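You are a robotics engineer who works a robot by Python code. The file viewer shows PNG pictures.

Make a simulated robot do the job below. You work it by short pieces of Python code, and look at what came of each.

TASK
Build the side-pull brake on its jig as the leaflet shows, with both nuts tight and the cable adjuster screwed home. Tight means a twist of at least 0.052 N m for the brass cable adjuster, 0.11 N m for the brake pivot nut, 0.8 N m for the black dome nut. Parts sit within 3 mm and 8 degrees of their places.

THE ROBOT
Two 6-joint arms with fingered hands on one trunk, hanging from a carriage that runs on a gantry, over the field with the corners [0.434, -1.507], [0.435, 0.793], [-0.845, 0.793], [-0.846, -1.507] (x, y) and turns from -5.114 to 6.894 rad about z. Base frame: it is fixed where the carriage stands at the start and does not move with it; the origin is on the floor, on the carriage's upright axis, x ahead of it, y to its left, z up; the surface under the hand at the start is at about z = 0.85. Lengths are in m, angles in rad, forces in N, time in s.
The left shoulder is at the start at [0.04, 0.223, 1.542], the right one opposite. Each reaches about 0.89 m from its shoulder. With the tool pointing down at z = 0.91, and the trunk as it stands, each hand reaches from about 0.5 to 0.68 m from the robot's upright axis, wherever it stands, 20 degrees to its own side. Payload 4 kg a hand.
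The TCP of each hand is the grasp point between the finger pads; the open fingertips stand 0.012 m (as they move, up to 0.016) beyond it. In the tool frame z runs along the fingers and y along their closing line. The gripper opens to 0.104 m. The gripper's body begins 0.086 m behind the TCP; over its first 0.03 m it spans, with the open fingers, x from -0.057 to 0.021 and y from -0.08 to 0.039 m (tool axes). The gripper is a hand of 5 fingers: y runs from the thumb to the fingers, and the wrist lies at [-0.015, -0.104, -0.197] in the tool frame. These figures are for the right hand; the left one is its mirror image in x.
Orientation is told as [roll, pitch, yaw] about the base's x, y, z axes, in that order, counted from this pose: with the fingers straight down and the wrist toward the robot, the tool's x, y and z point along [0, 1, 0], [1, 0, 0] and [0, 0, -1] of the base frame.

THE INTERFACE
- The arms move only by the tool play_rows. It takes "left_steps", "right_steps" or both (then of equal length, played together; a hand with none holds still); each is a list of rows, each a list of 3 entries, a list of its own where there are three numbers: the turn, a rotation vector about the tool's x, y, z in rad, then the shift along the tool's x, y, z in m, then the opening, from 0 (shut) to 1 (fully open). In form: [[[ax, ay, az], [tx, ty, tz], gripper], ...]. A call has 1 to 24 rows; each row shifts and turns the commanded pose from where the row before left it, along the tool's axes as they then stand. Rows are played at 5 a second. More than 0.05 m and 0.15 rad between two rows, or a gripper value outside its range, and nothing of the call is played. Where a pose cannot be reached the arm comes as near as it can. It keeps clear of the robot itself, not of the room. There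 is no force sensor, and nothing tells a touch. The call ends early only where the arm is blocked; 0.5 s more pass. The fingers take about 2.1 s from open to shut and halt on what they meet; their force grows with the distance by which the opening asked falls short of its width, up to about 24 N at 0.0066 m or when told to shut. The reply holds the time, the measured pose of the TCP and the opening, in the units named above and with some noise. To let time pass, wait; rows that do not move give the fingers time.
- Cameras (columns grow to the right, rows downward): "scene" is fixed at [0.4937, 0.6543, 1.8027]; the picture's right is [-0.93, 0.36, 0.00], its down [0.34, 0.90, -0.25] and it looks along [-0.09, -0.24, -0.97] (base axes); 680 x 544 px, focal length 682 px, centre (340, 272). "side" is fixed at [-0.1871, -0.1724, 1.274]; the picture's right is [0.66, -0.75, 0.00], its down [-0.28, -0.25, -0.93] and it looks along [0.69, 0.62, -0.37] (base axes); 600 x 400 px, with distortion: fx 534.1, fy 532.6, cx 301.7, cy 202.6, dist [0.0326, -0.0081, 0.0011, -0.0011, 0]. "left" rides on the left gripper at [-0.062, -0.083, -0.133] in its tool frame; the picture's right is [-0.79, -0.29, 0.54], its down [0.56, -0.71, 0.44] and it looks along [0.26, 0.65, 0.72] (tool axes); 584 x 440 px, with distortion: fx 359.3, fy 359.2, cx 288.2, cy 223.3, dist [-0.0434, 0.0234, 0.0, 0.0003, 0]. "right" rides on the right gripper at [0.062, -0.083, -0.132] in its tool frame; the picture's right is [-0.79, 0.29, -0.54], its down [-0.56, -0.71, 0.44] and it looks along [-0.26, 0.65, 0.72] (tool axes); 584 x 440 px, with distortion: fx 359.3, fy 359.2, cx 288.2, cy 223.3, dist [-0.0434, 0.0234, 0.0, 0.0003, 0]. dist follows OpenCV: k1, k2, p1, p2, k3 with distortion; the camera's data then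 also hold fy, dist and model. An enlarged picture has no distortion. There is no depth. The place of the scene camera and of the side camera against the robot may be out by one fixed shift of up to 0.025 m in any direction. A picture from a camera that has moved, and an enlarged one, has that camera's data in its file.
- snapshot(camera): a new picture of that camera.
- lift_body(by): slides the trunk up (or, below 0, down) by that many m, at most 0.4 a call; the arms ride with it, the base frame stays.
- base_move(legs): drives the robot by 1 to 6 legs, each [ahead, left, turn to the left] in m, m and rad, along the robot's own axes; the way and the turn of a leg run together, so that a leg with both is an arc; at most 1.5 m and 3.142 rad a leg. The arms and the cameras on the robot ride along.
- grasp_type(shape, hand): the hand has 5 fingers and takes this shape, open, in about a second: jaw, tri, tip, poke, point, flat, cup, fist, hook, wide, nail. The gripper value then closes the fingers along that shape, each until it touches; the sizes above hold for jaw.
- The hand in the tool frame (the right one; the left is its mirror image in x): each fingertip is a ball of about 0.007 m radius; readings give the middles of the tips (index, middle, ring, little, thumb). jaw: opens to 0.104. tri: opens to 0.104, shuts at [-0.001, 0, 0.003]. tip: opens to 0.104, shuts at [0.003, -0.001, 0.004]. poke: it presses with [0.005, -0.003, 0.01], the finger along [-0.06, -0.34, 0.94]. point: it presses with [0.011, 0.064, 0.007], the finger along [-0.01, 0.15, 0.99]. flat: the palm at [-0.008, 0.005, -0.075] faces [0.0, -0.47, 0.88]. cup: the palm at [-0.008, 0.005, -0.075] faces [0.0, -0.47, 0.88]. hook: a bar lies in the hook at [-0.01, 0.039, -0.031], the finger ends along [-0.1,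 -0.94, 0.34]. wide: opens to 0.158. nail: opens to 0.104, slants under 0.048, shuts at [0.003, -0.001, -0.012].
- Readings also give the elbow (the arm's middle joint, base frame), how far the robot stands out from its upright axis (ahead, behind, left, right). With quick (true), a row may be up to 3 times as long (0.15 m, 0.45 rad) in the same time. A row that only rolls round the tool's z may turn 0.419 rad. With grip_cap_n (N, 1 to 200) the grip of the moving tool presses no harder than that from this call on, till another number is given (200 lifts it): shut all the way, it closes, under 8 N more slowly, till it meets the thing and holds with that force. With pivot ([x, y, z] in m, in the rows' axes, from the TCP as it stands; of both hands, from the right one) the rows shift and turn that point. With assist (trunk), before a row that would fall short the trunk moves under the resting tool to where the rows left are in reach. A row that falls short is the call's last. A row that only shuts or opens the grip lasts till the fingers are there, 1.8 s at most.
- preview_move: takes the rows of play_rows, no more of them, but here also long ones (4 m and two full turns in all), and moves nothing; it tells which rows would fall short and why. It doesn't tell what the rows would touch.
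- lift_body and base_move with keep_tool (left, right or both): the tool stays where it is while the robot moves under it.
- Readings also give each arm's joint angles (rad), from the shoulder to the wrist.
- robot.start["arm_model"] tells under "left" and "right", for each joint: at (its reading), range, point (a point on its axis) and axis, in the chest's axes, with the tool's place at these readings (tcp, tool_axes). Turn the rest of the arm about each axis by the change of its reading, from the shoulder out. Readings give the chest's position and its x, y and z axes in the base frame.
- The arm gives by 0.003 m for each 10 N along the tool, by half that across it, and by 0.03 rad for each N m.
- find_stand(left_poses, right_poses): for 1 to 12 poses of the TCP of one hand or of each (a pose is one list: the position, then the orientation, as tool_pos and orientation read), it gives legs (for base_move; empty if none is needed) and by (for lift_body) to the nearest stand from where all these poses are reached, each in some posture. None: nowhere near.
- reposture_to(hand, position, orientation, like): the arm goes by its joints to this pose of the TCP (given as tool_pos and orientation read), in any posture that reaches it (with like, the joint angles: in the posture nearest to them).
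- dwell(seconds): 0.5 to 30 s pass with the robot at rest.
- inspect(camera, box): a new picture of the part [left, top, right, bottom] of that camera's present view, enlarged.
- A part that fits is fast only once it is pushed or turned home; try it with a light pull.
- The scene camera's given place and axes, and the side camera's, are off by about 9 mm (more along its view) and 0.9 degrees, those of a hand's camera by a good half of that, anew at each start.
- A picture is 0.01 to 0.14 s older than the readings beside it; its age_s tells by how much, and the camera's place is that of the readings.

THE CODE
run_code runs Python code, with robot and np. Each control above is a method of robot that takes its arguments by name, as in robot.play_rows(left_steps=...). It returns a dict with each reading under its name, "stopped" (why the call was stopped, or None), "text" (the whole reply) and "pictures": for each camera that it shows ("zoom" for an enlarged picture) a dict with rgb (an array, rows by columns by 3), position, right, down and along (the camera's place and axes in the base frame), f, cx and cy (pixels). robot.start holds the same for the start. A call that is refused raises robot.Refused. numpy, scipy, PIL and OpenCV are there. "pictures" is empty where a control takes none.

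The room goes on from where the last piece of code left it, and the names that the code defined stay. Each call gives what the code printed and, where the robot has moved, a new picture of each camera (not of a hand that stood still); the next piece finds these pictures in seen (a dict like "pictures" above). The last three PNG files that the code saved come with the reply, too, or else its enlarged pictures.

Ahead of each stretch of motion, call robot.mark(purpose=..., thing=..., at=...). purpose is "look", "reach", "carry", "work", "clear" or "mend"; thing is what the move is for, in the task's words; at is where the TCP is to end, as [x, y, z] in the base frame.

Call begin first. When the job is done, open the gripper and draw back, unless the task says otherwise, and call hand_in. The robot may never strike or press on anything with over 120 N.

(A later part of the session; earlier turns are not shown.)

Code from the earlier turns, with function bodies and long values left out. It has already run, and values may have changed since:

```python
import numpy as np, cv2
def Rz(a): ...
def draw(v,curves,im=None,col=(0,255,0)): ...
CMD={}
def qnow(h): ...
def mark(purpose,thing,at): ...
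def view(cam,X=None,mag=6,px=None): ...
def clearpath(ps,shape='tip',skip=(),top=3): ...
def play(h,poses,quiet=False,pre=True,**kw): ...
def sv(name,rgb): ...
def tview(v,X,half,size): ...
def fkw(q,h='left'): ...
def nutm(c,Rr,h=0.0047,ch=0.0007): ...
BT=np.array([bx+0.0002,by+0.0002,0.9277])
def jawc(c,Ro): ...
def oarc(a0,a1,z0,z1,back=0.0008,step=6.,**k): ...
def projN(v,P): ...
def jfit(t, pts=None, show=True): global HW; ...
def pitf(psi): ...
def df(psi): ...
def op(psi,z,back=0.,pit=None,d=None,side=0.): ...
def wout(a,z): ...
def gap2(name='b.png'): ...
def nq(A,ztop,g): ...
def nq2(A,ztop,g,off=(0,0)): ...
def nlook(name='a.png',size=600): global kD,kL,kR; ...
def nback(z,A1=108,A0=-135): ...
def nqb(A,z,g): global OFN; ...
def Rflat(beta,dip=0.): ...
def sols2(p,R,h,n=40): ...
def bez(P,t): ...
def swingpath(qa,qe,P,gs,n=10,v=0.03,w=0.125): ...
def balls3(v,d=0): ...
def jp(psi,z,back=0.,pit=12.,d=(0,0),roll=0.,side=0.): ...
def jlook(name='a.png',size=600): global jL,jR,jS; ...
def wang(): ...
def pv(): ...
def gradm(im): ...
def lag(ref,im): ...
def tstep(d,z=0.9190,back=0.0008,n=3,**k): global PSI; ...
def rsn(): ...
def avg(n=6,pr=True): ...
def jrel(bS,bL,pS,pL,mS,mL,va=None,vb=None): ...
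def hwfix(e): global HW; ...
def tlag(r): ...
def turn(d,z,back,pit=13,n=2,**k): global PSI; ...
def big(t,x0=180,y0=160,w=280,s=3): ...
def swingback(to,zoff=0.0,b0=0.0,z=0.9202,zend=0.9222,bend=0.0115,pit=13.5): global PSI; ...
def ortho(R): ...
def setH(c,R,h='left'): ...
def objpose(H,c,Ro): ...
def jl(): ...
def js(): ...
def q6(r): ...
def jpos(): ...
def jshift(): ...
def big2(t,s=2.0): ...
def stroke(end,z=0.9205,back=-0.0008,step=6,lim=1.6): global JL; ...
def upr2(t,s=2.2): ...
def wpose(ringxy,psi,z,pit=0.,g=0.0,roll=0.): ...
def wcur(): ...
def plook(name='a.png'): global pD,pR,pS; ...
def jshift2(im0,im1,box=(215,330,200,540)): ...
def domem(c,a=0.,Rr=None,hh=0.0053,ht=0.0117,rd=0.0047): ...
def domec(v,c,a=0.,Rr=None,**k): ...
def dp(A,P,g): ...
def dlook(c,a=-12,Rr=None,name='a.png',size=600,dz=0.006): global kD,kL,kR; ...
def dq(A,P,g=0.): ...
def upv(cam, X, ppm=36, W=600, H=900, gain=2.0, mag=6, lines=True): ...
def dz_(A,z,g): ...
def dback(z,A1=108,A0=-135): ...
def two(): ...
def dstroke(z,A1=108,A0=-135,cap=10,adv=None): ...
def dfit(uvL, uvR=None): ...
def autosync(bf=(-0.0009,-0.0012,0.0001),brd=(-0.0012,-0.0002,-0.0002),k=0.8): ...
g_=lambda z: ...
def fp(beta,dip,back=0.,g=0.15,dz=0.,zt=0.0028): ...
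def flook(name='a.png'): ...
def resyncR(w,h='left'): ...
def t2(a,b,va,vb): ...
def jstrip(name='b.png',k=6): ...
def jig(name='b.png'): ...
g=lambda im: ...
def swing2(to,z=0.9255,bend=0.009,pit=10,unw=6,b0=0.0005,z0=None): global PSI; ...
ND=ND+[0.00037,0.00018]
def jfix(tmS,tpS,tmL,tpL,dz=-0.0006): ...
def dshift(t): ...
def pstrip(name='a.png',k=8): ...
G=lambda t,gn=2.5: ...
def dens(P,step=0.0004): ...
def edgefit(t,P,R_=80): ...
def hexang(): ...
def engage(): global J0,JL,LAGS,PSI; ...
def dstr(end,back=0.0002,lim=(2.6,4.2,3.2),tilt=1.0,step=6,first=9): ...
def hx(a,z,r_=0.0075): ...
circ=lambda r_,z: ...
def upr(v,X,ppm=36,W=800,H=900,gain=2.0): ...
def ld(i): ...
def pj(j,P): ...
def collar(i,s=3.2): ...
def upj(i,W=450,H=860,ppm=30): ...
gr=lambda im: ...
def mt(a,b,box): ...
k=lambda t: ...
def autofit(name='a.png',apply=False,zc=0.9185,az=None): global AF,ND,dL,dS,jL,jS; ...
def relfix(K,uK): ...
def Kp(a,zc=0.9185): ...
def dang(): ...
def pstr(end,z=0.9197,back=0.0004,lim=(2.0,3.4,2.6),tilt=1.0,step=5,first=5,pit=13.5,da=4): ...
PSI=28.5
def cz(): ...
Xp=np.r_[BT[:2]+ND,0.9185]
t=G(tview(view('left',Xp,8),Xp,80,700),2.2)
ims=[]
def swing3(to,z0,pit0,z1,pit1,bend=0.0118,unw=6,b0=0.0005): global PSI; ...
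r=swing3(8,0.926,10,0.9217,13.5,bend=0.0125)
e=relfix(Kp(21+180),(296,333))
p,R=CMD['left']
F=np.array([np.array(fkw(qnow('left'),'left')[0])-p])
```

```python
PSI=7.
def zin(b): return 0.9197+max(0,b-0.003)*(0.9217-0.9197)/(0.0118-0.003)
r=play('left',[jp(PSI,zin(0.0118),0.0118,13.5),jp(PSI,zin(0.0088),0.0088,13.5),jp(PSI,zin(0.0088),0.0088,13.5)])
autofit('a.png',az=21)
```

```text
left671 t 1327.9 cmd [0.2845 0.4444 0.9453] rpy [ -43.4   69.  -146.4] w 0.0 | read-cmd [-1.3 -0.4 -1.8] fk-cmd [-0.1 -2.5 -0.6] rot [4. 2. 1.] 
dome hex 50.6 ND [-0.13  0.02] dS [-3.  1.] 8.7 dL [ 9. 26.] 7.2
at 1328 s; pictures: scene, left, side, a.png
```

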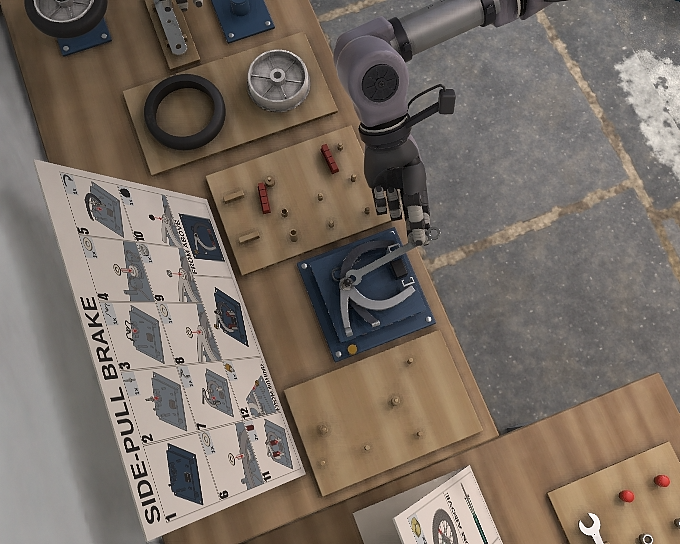

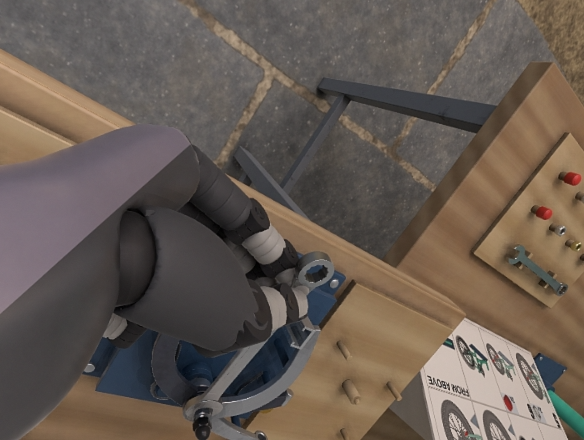

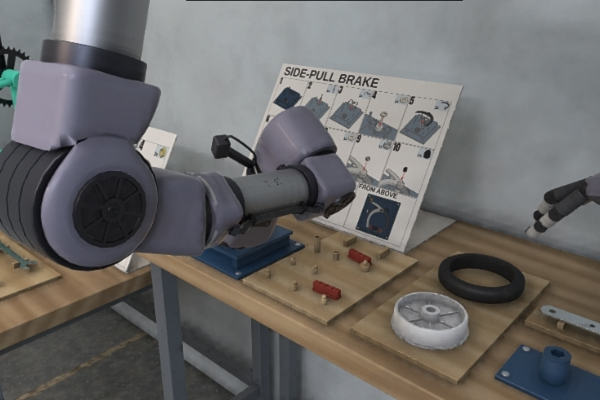

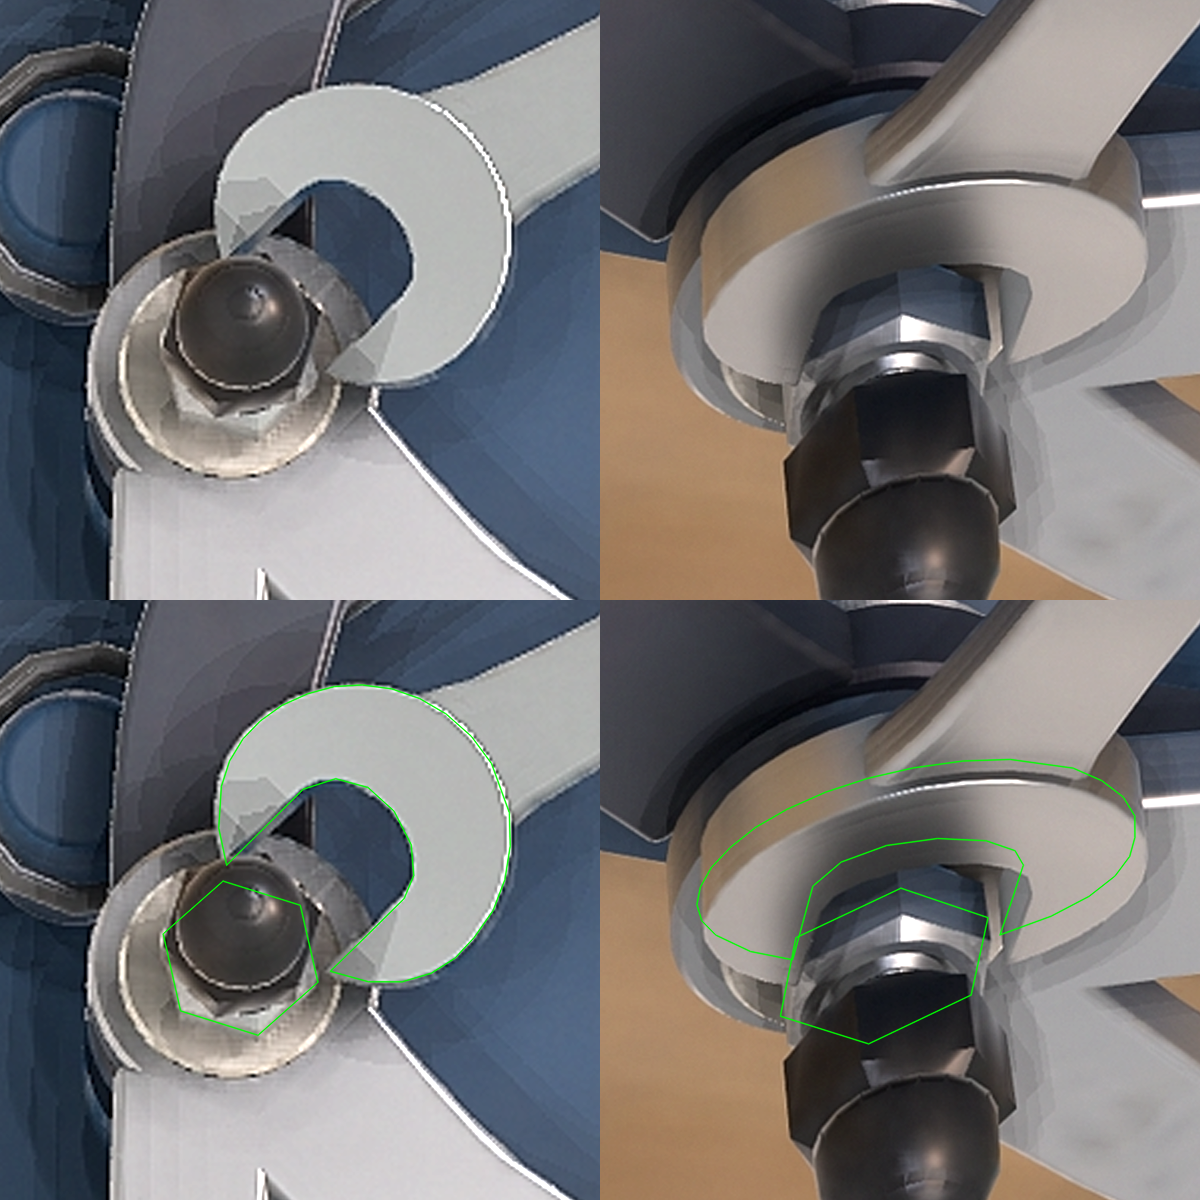

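```python
r=play('left',[jp(PSI,zin(b),b,13.5,side=-0.0002*k) for b,k in ((0.006,1),(0.003,1),(0.0005,0.5),(0.0005,0.5))])
autofit('a.png',az=21); print(dshift(js()))
```

```text
left672 t 1329.0 cmd [0.2922 0.4475 0.9439] rpy [ -43.4   69.  -146.4] w 0.0 | read-cmd [-0.6 -0.1 -0.7] fk-cmd [-0.5 -2.1 -0.4] rot [ 4.  2. -0.] 
dome hex 47.2 ND [-0.13 -0.11] dS [-5.  0.] 7.9 dL [ 6. 23.] 7.1
[-0.3   0.21  0.89]
at 1329 s; pictures: scene, left, side, a.png
```

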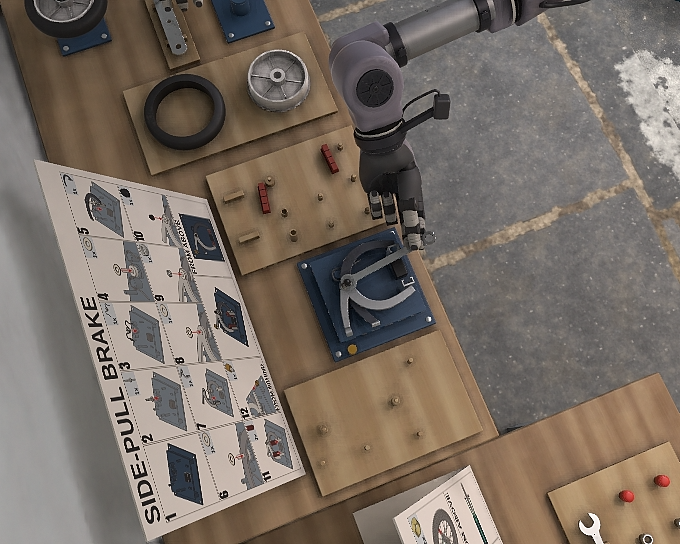

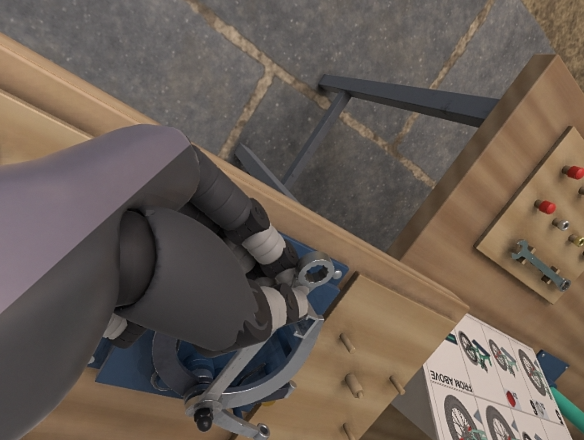

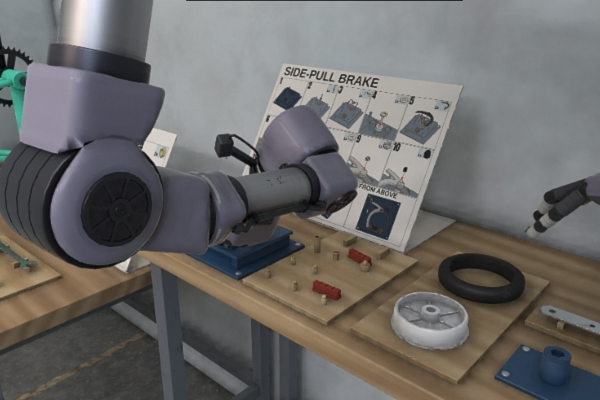

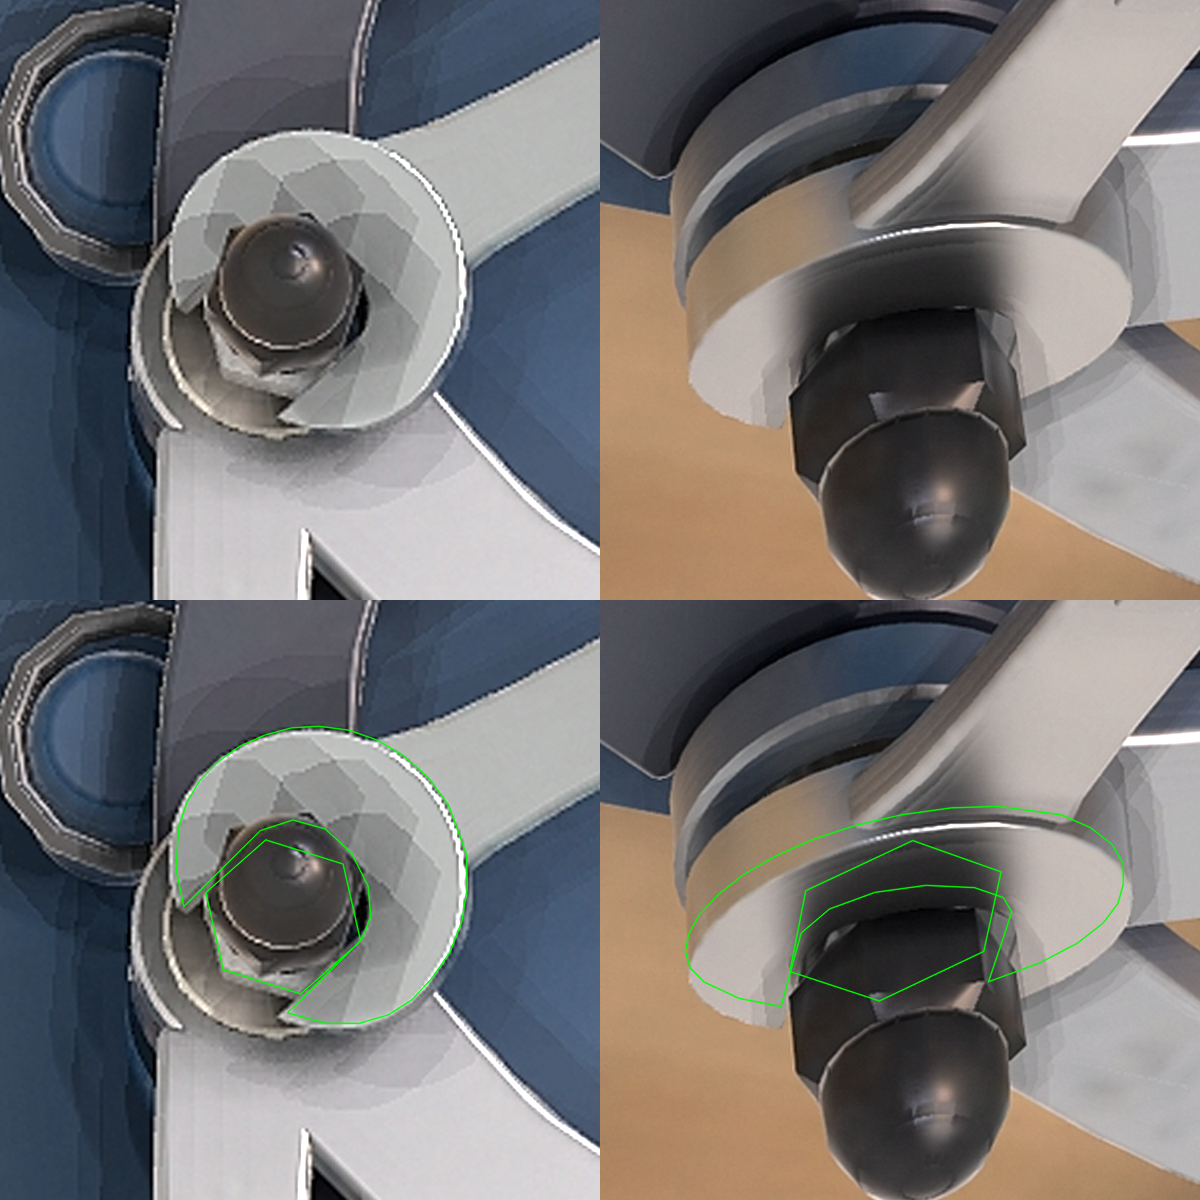

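```python
mark('work','brake pivot nut',list(jp(-36,0.9197,0.0004,13.5)[0]))
LAGS=[]; J0=jl()['rgb']; JL=[(jl(),js())]; LAGS.append((PSI,None))
ok=pstr(-36,back=0.0005,first=14,step=6,lim=(2.2,3.6,2.6),tilt=1.0,da=5)
pstrip('a.png',8); jstrip('b.png',6)
```

```text
dome angle 47.3
psi -7.0 lag fk,read | in, z [ 0.8  1.  -0.6 -2. ]
    (0.9, 0.51, 0.8) dome [-0.3   0.21  0.88] 48.1
psi -13.0 lag fk,read | in, z [ 1.3  2.2 -0.2 -1.8]
    (1.13, 0.23, 0.75) dome [-0.3   0.21  0.89] 46.9
psi -19.0 lag fk,read | in, z [ 1.1  1.5 -0.7 -1.2]
    (0.86, 0.47, 0.73) dome [-0.28  0.25  0.89] 46.0
psi -25.0 lag fk,read | in, z [ 0.9  3.3 -0.7 -0.9]
    (0.94, 0.39, 0.71) dome [-0.24  0.23  0.89] 47.0
psi -31.0 lag fk,read | in, z [ 1.4  1.1 -0.8 -1.3]
    (1.33, 0.47, 0.67) dome [-0.24  0.23  0.9 ] 51.3
psi -36.0 lag fk,read | in, z [ 0.3  1.4 -0.4  0. ]
    (0.86, 0.16, 0.69) dome [-0.26  0.19  0.87] 51.2
at 1334 s; pictures: scene, left, side, a.png, b.png
```

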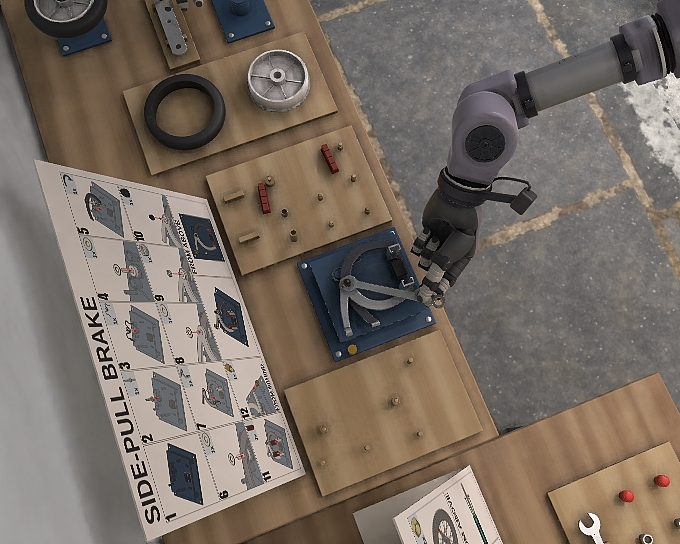

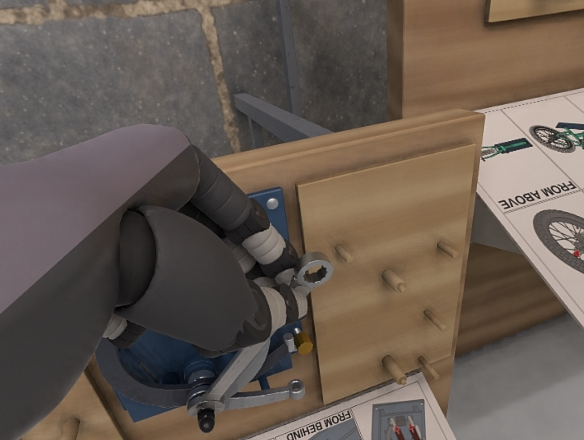

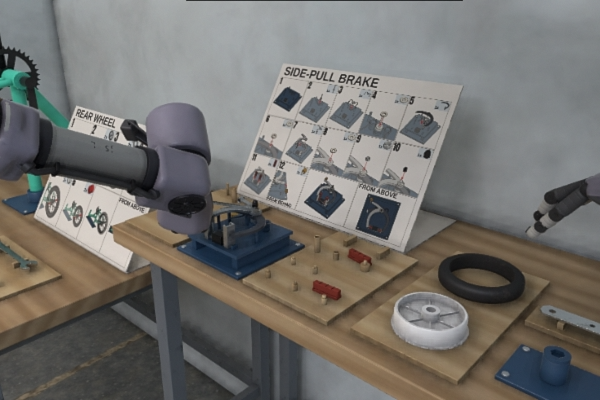

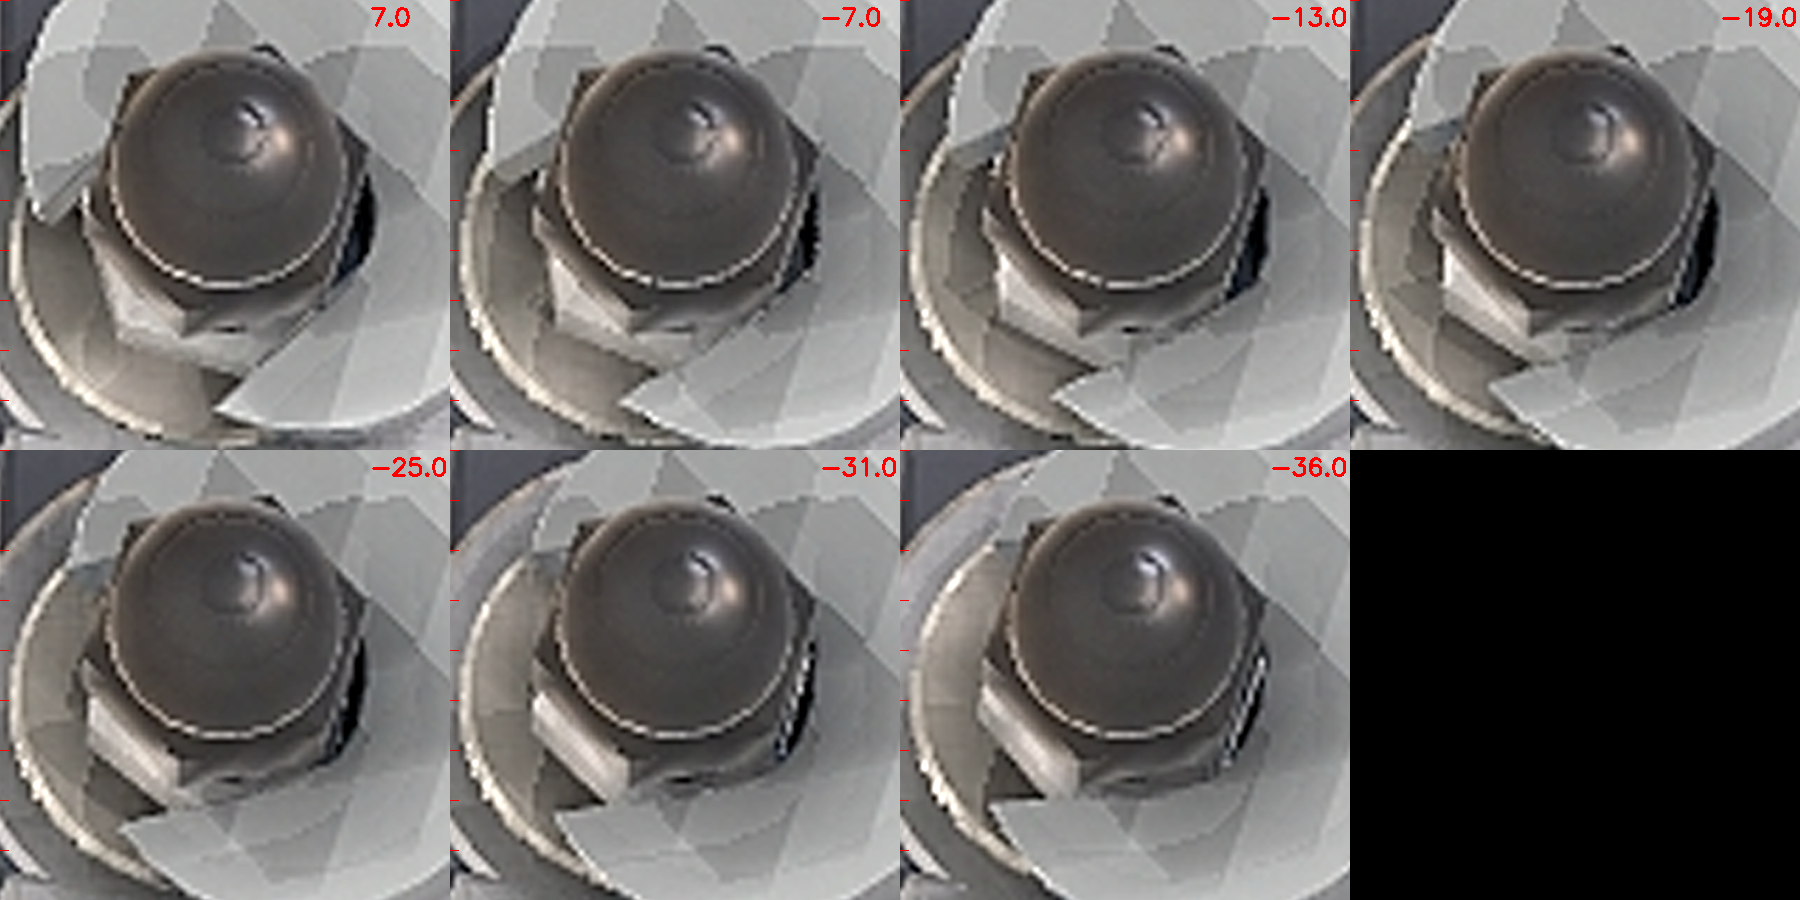

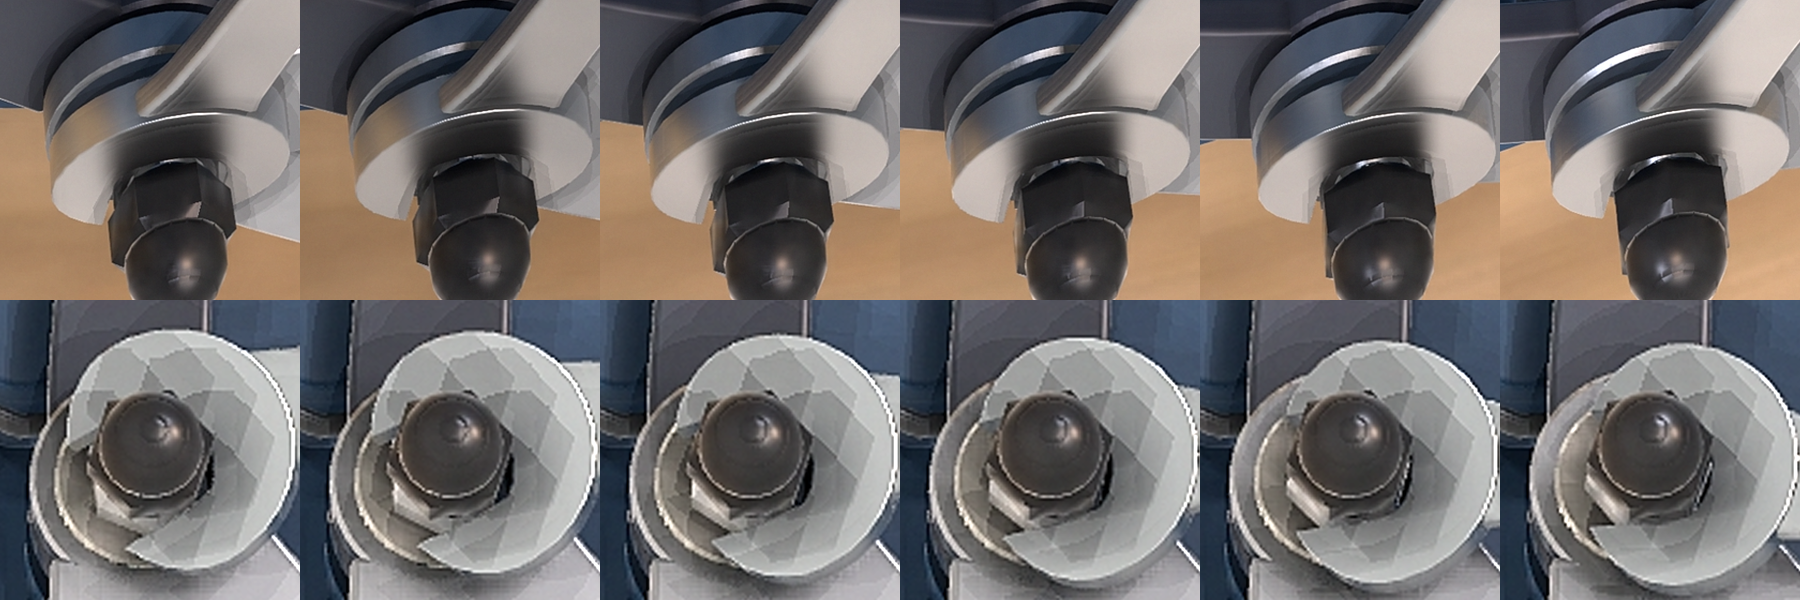

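```python
ok=pstr(-52,back=0.0007,first=4,step=4,lim=(2.2,3.6,2.2),tilt=0.9,da=4)
pstrip('a.png',8); jstrip('b.png',6)
```

```text
dome angle 51.2
psi -40.0 lag fk,read | in, z [ 1.1  1.4 -0.8 -1. ]
    (0.86, 0.27, 0.67) dome [-0.3   0.21  0.86] 50.6
psi -44.0 lag fk,read | in, z [ 0.9  1.3 -0.4 -0.8]
    (1.09, 0.2, 0.65) dome [-0.3   0.21  0.84] 49.7
psi -48.0 lag fk,read | in, z [ 0.3  1.6 -0.8 -0.4]
    (0.78, -0.12, 0.67) dome [-0.26  0.19  0.83] 49.3
psi -52.0 lag fk,read | in, z [ 1.5  2.  -1.3 -0.5]
    (1.45, 0.0, 0.62) dome [-0.26  0.19  0.82] 49.2
at 1337 s; pictures: scene, left, side, a.png, b.png
```

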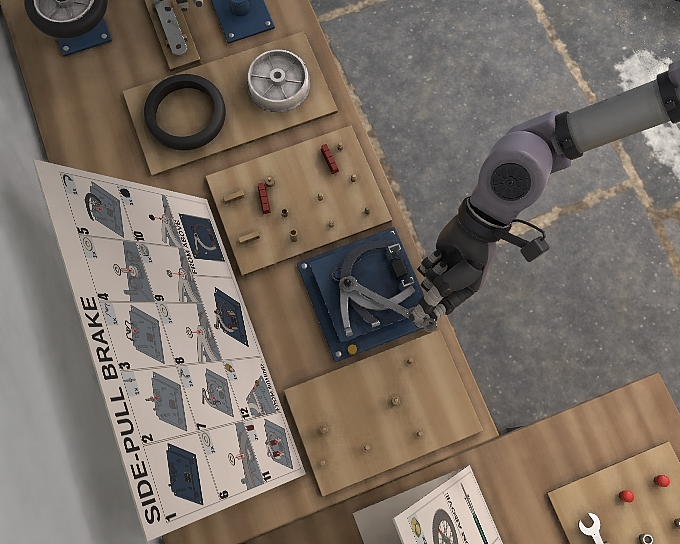

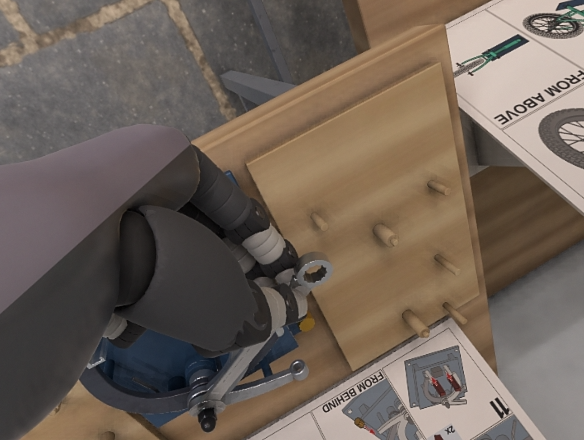

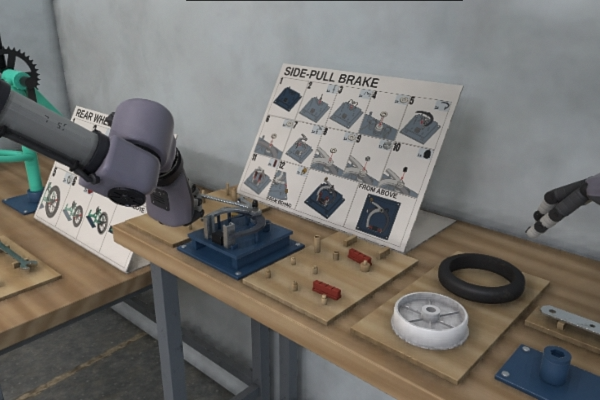

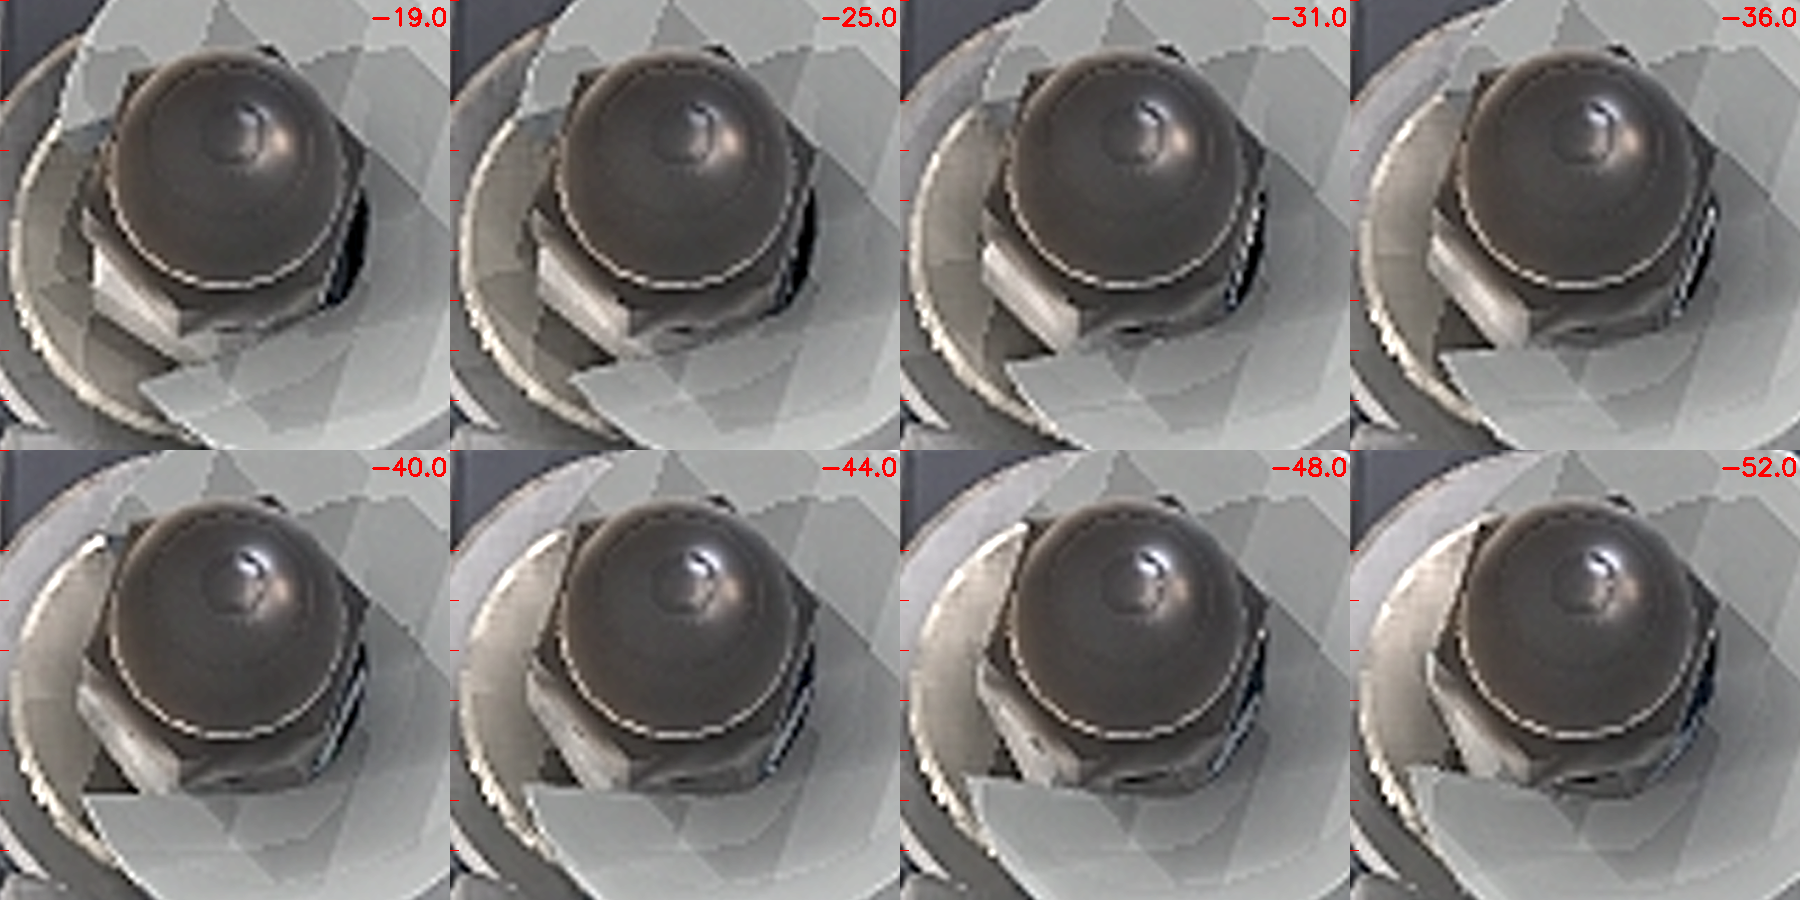

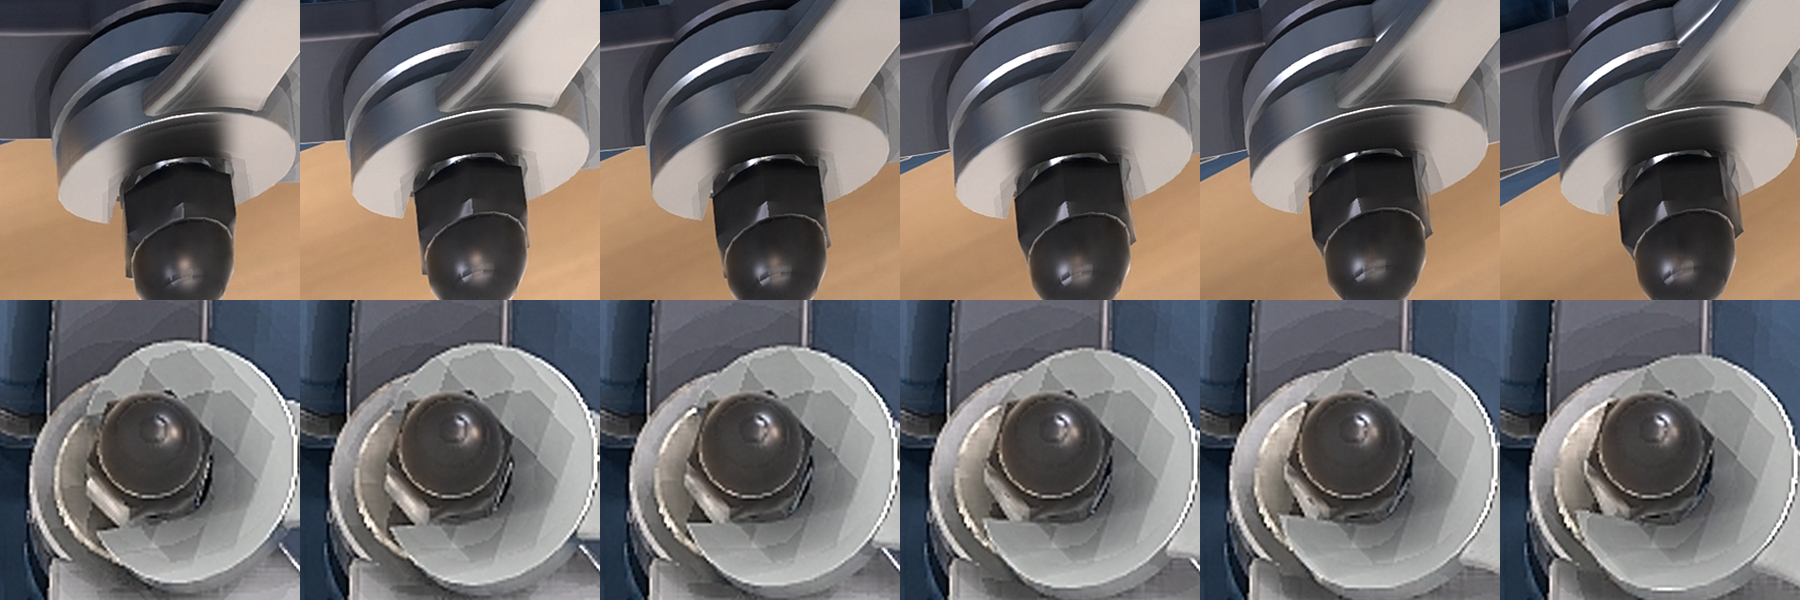

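```python
ps=[jp(a,0.9197,0.0007,13.5) for a in range(-52,-77,-4)]
print(clearpath(ps,'tri',skip=('wrench','ring','dome','bolt'))[:3])
ok=pstr(-72,back=0.0007,first=4,step=4,lim=(2.4,3.6,2.3),tilt=0.9,da=4)
pstrip('a.png',8); jstrip('b.png',6)
```

```text
[(14.3, 'little', 'lt7', 3), (14.9, 'ring', 'lt7', 1), (16.2, 'little', 'hL', 2)]
dome angle 49.2
psi -56.0 lag fk,read | in, z [ 2.8  3.8 -1.8 -1.7]
    (1.91, 0.39, 0.56) dome [-0.26  0.19  0.82] 48.6
stop
at 1338 s; pictures: scene, left, side, a.png, b.png
```

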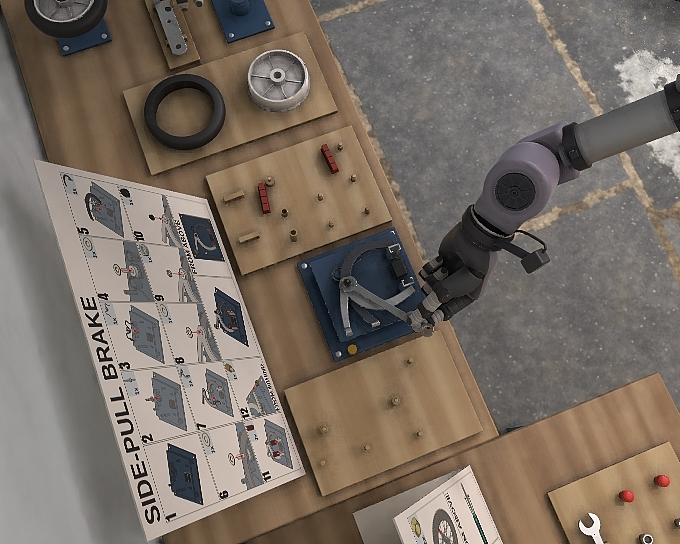

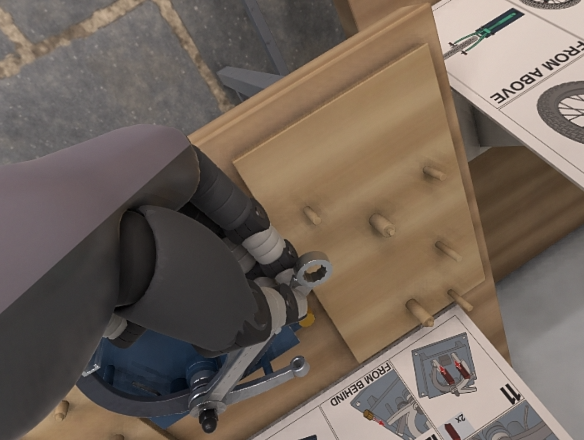

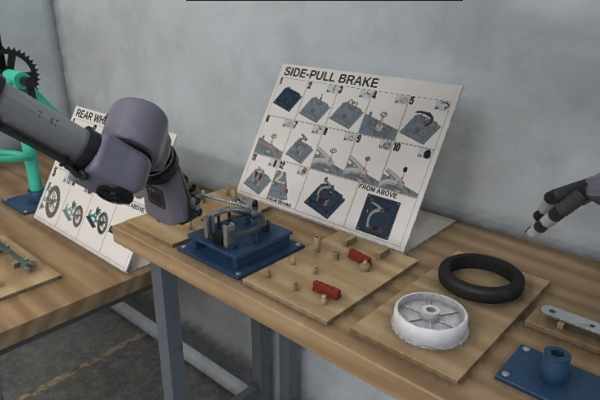

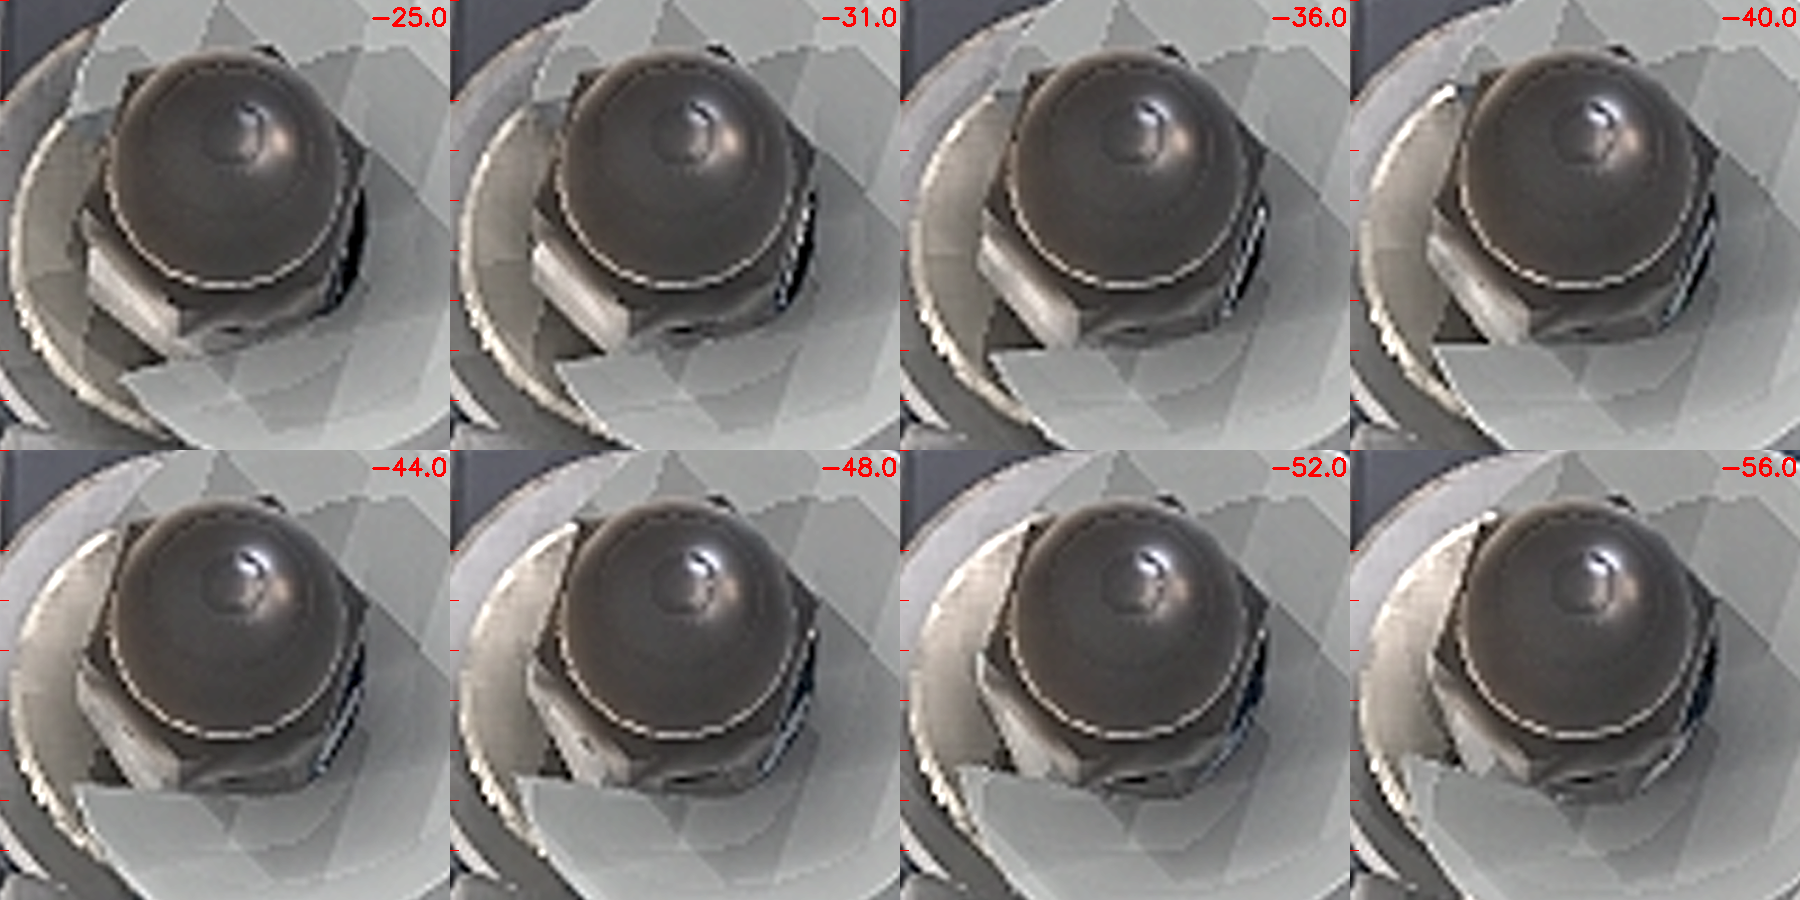

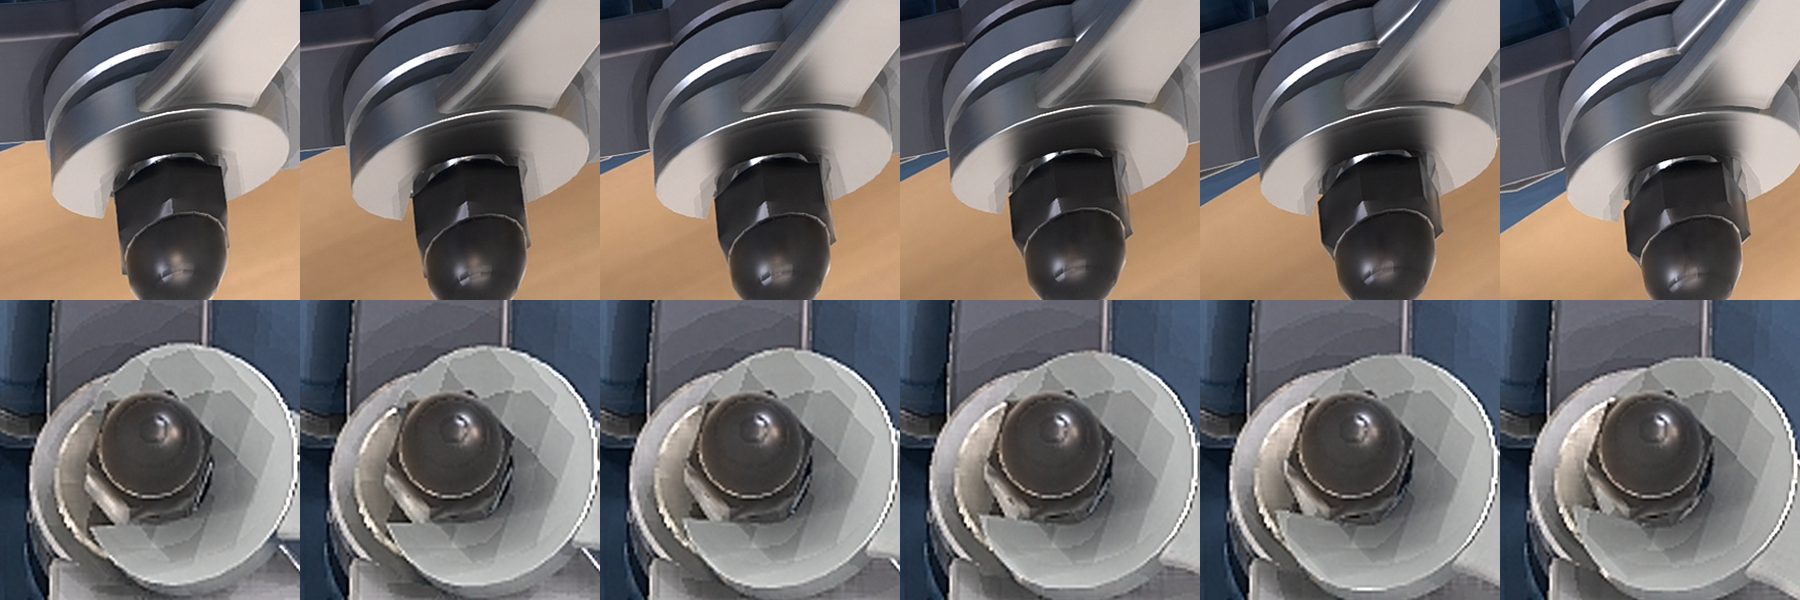

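```python
ok=pstr(-59,back=0.0007,first=3,step=3,lim=(3.4,4.6,2.8),tilt=0.9,da=4)
pstrip('a.png',4); jstrip('b.png',6)
```

```text
dome angle 48.6
psi -59.0 lag fk,read | in, z [ 2.1  2.9 -1.3 -1.5]
    (1.72, 0.31, 0.59) dome [-0.26  0.19  0.82] 48.5
at 1339 s; pictures: scene, left, side, a.png, b.png
```

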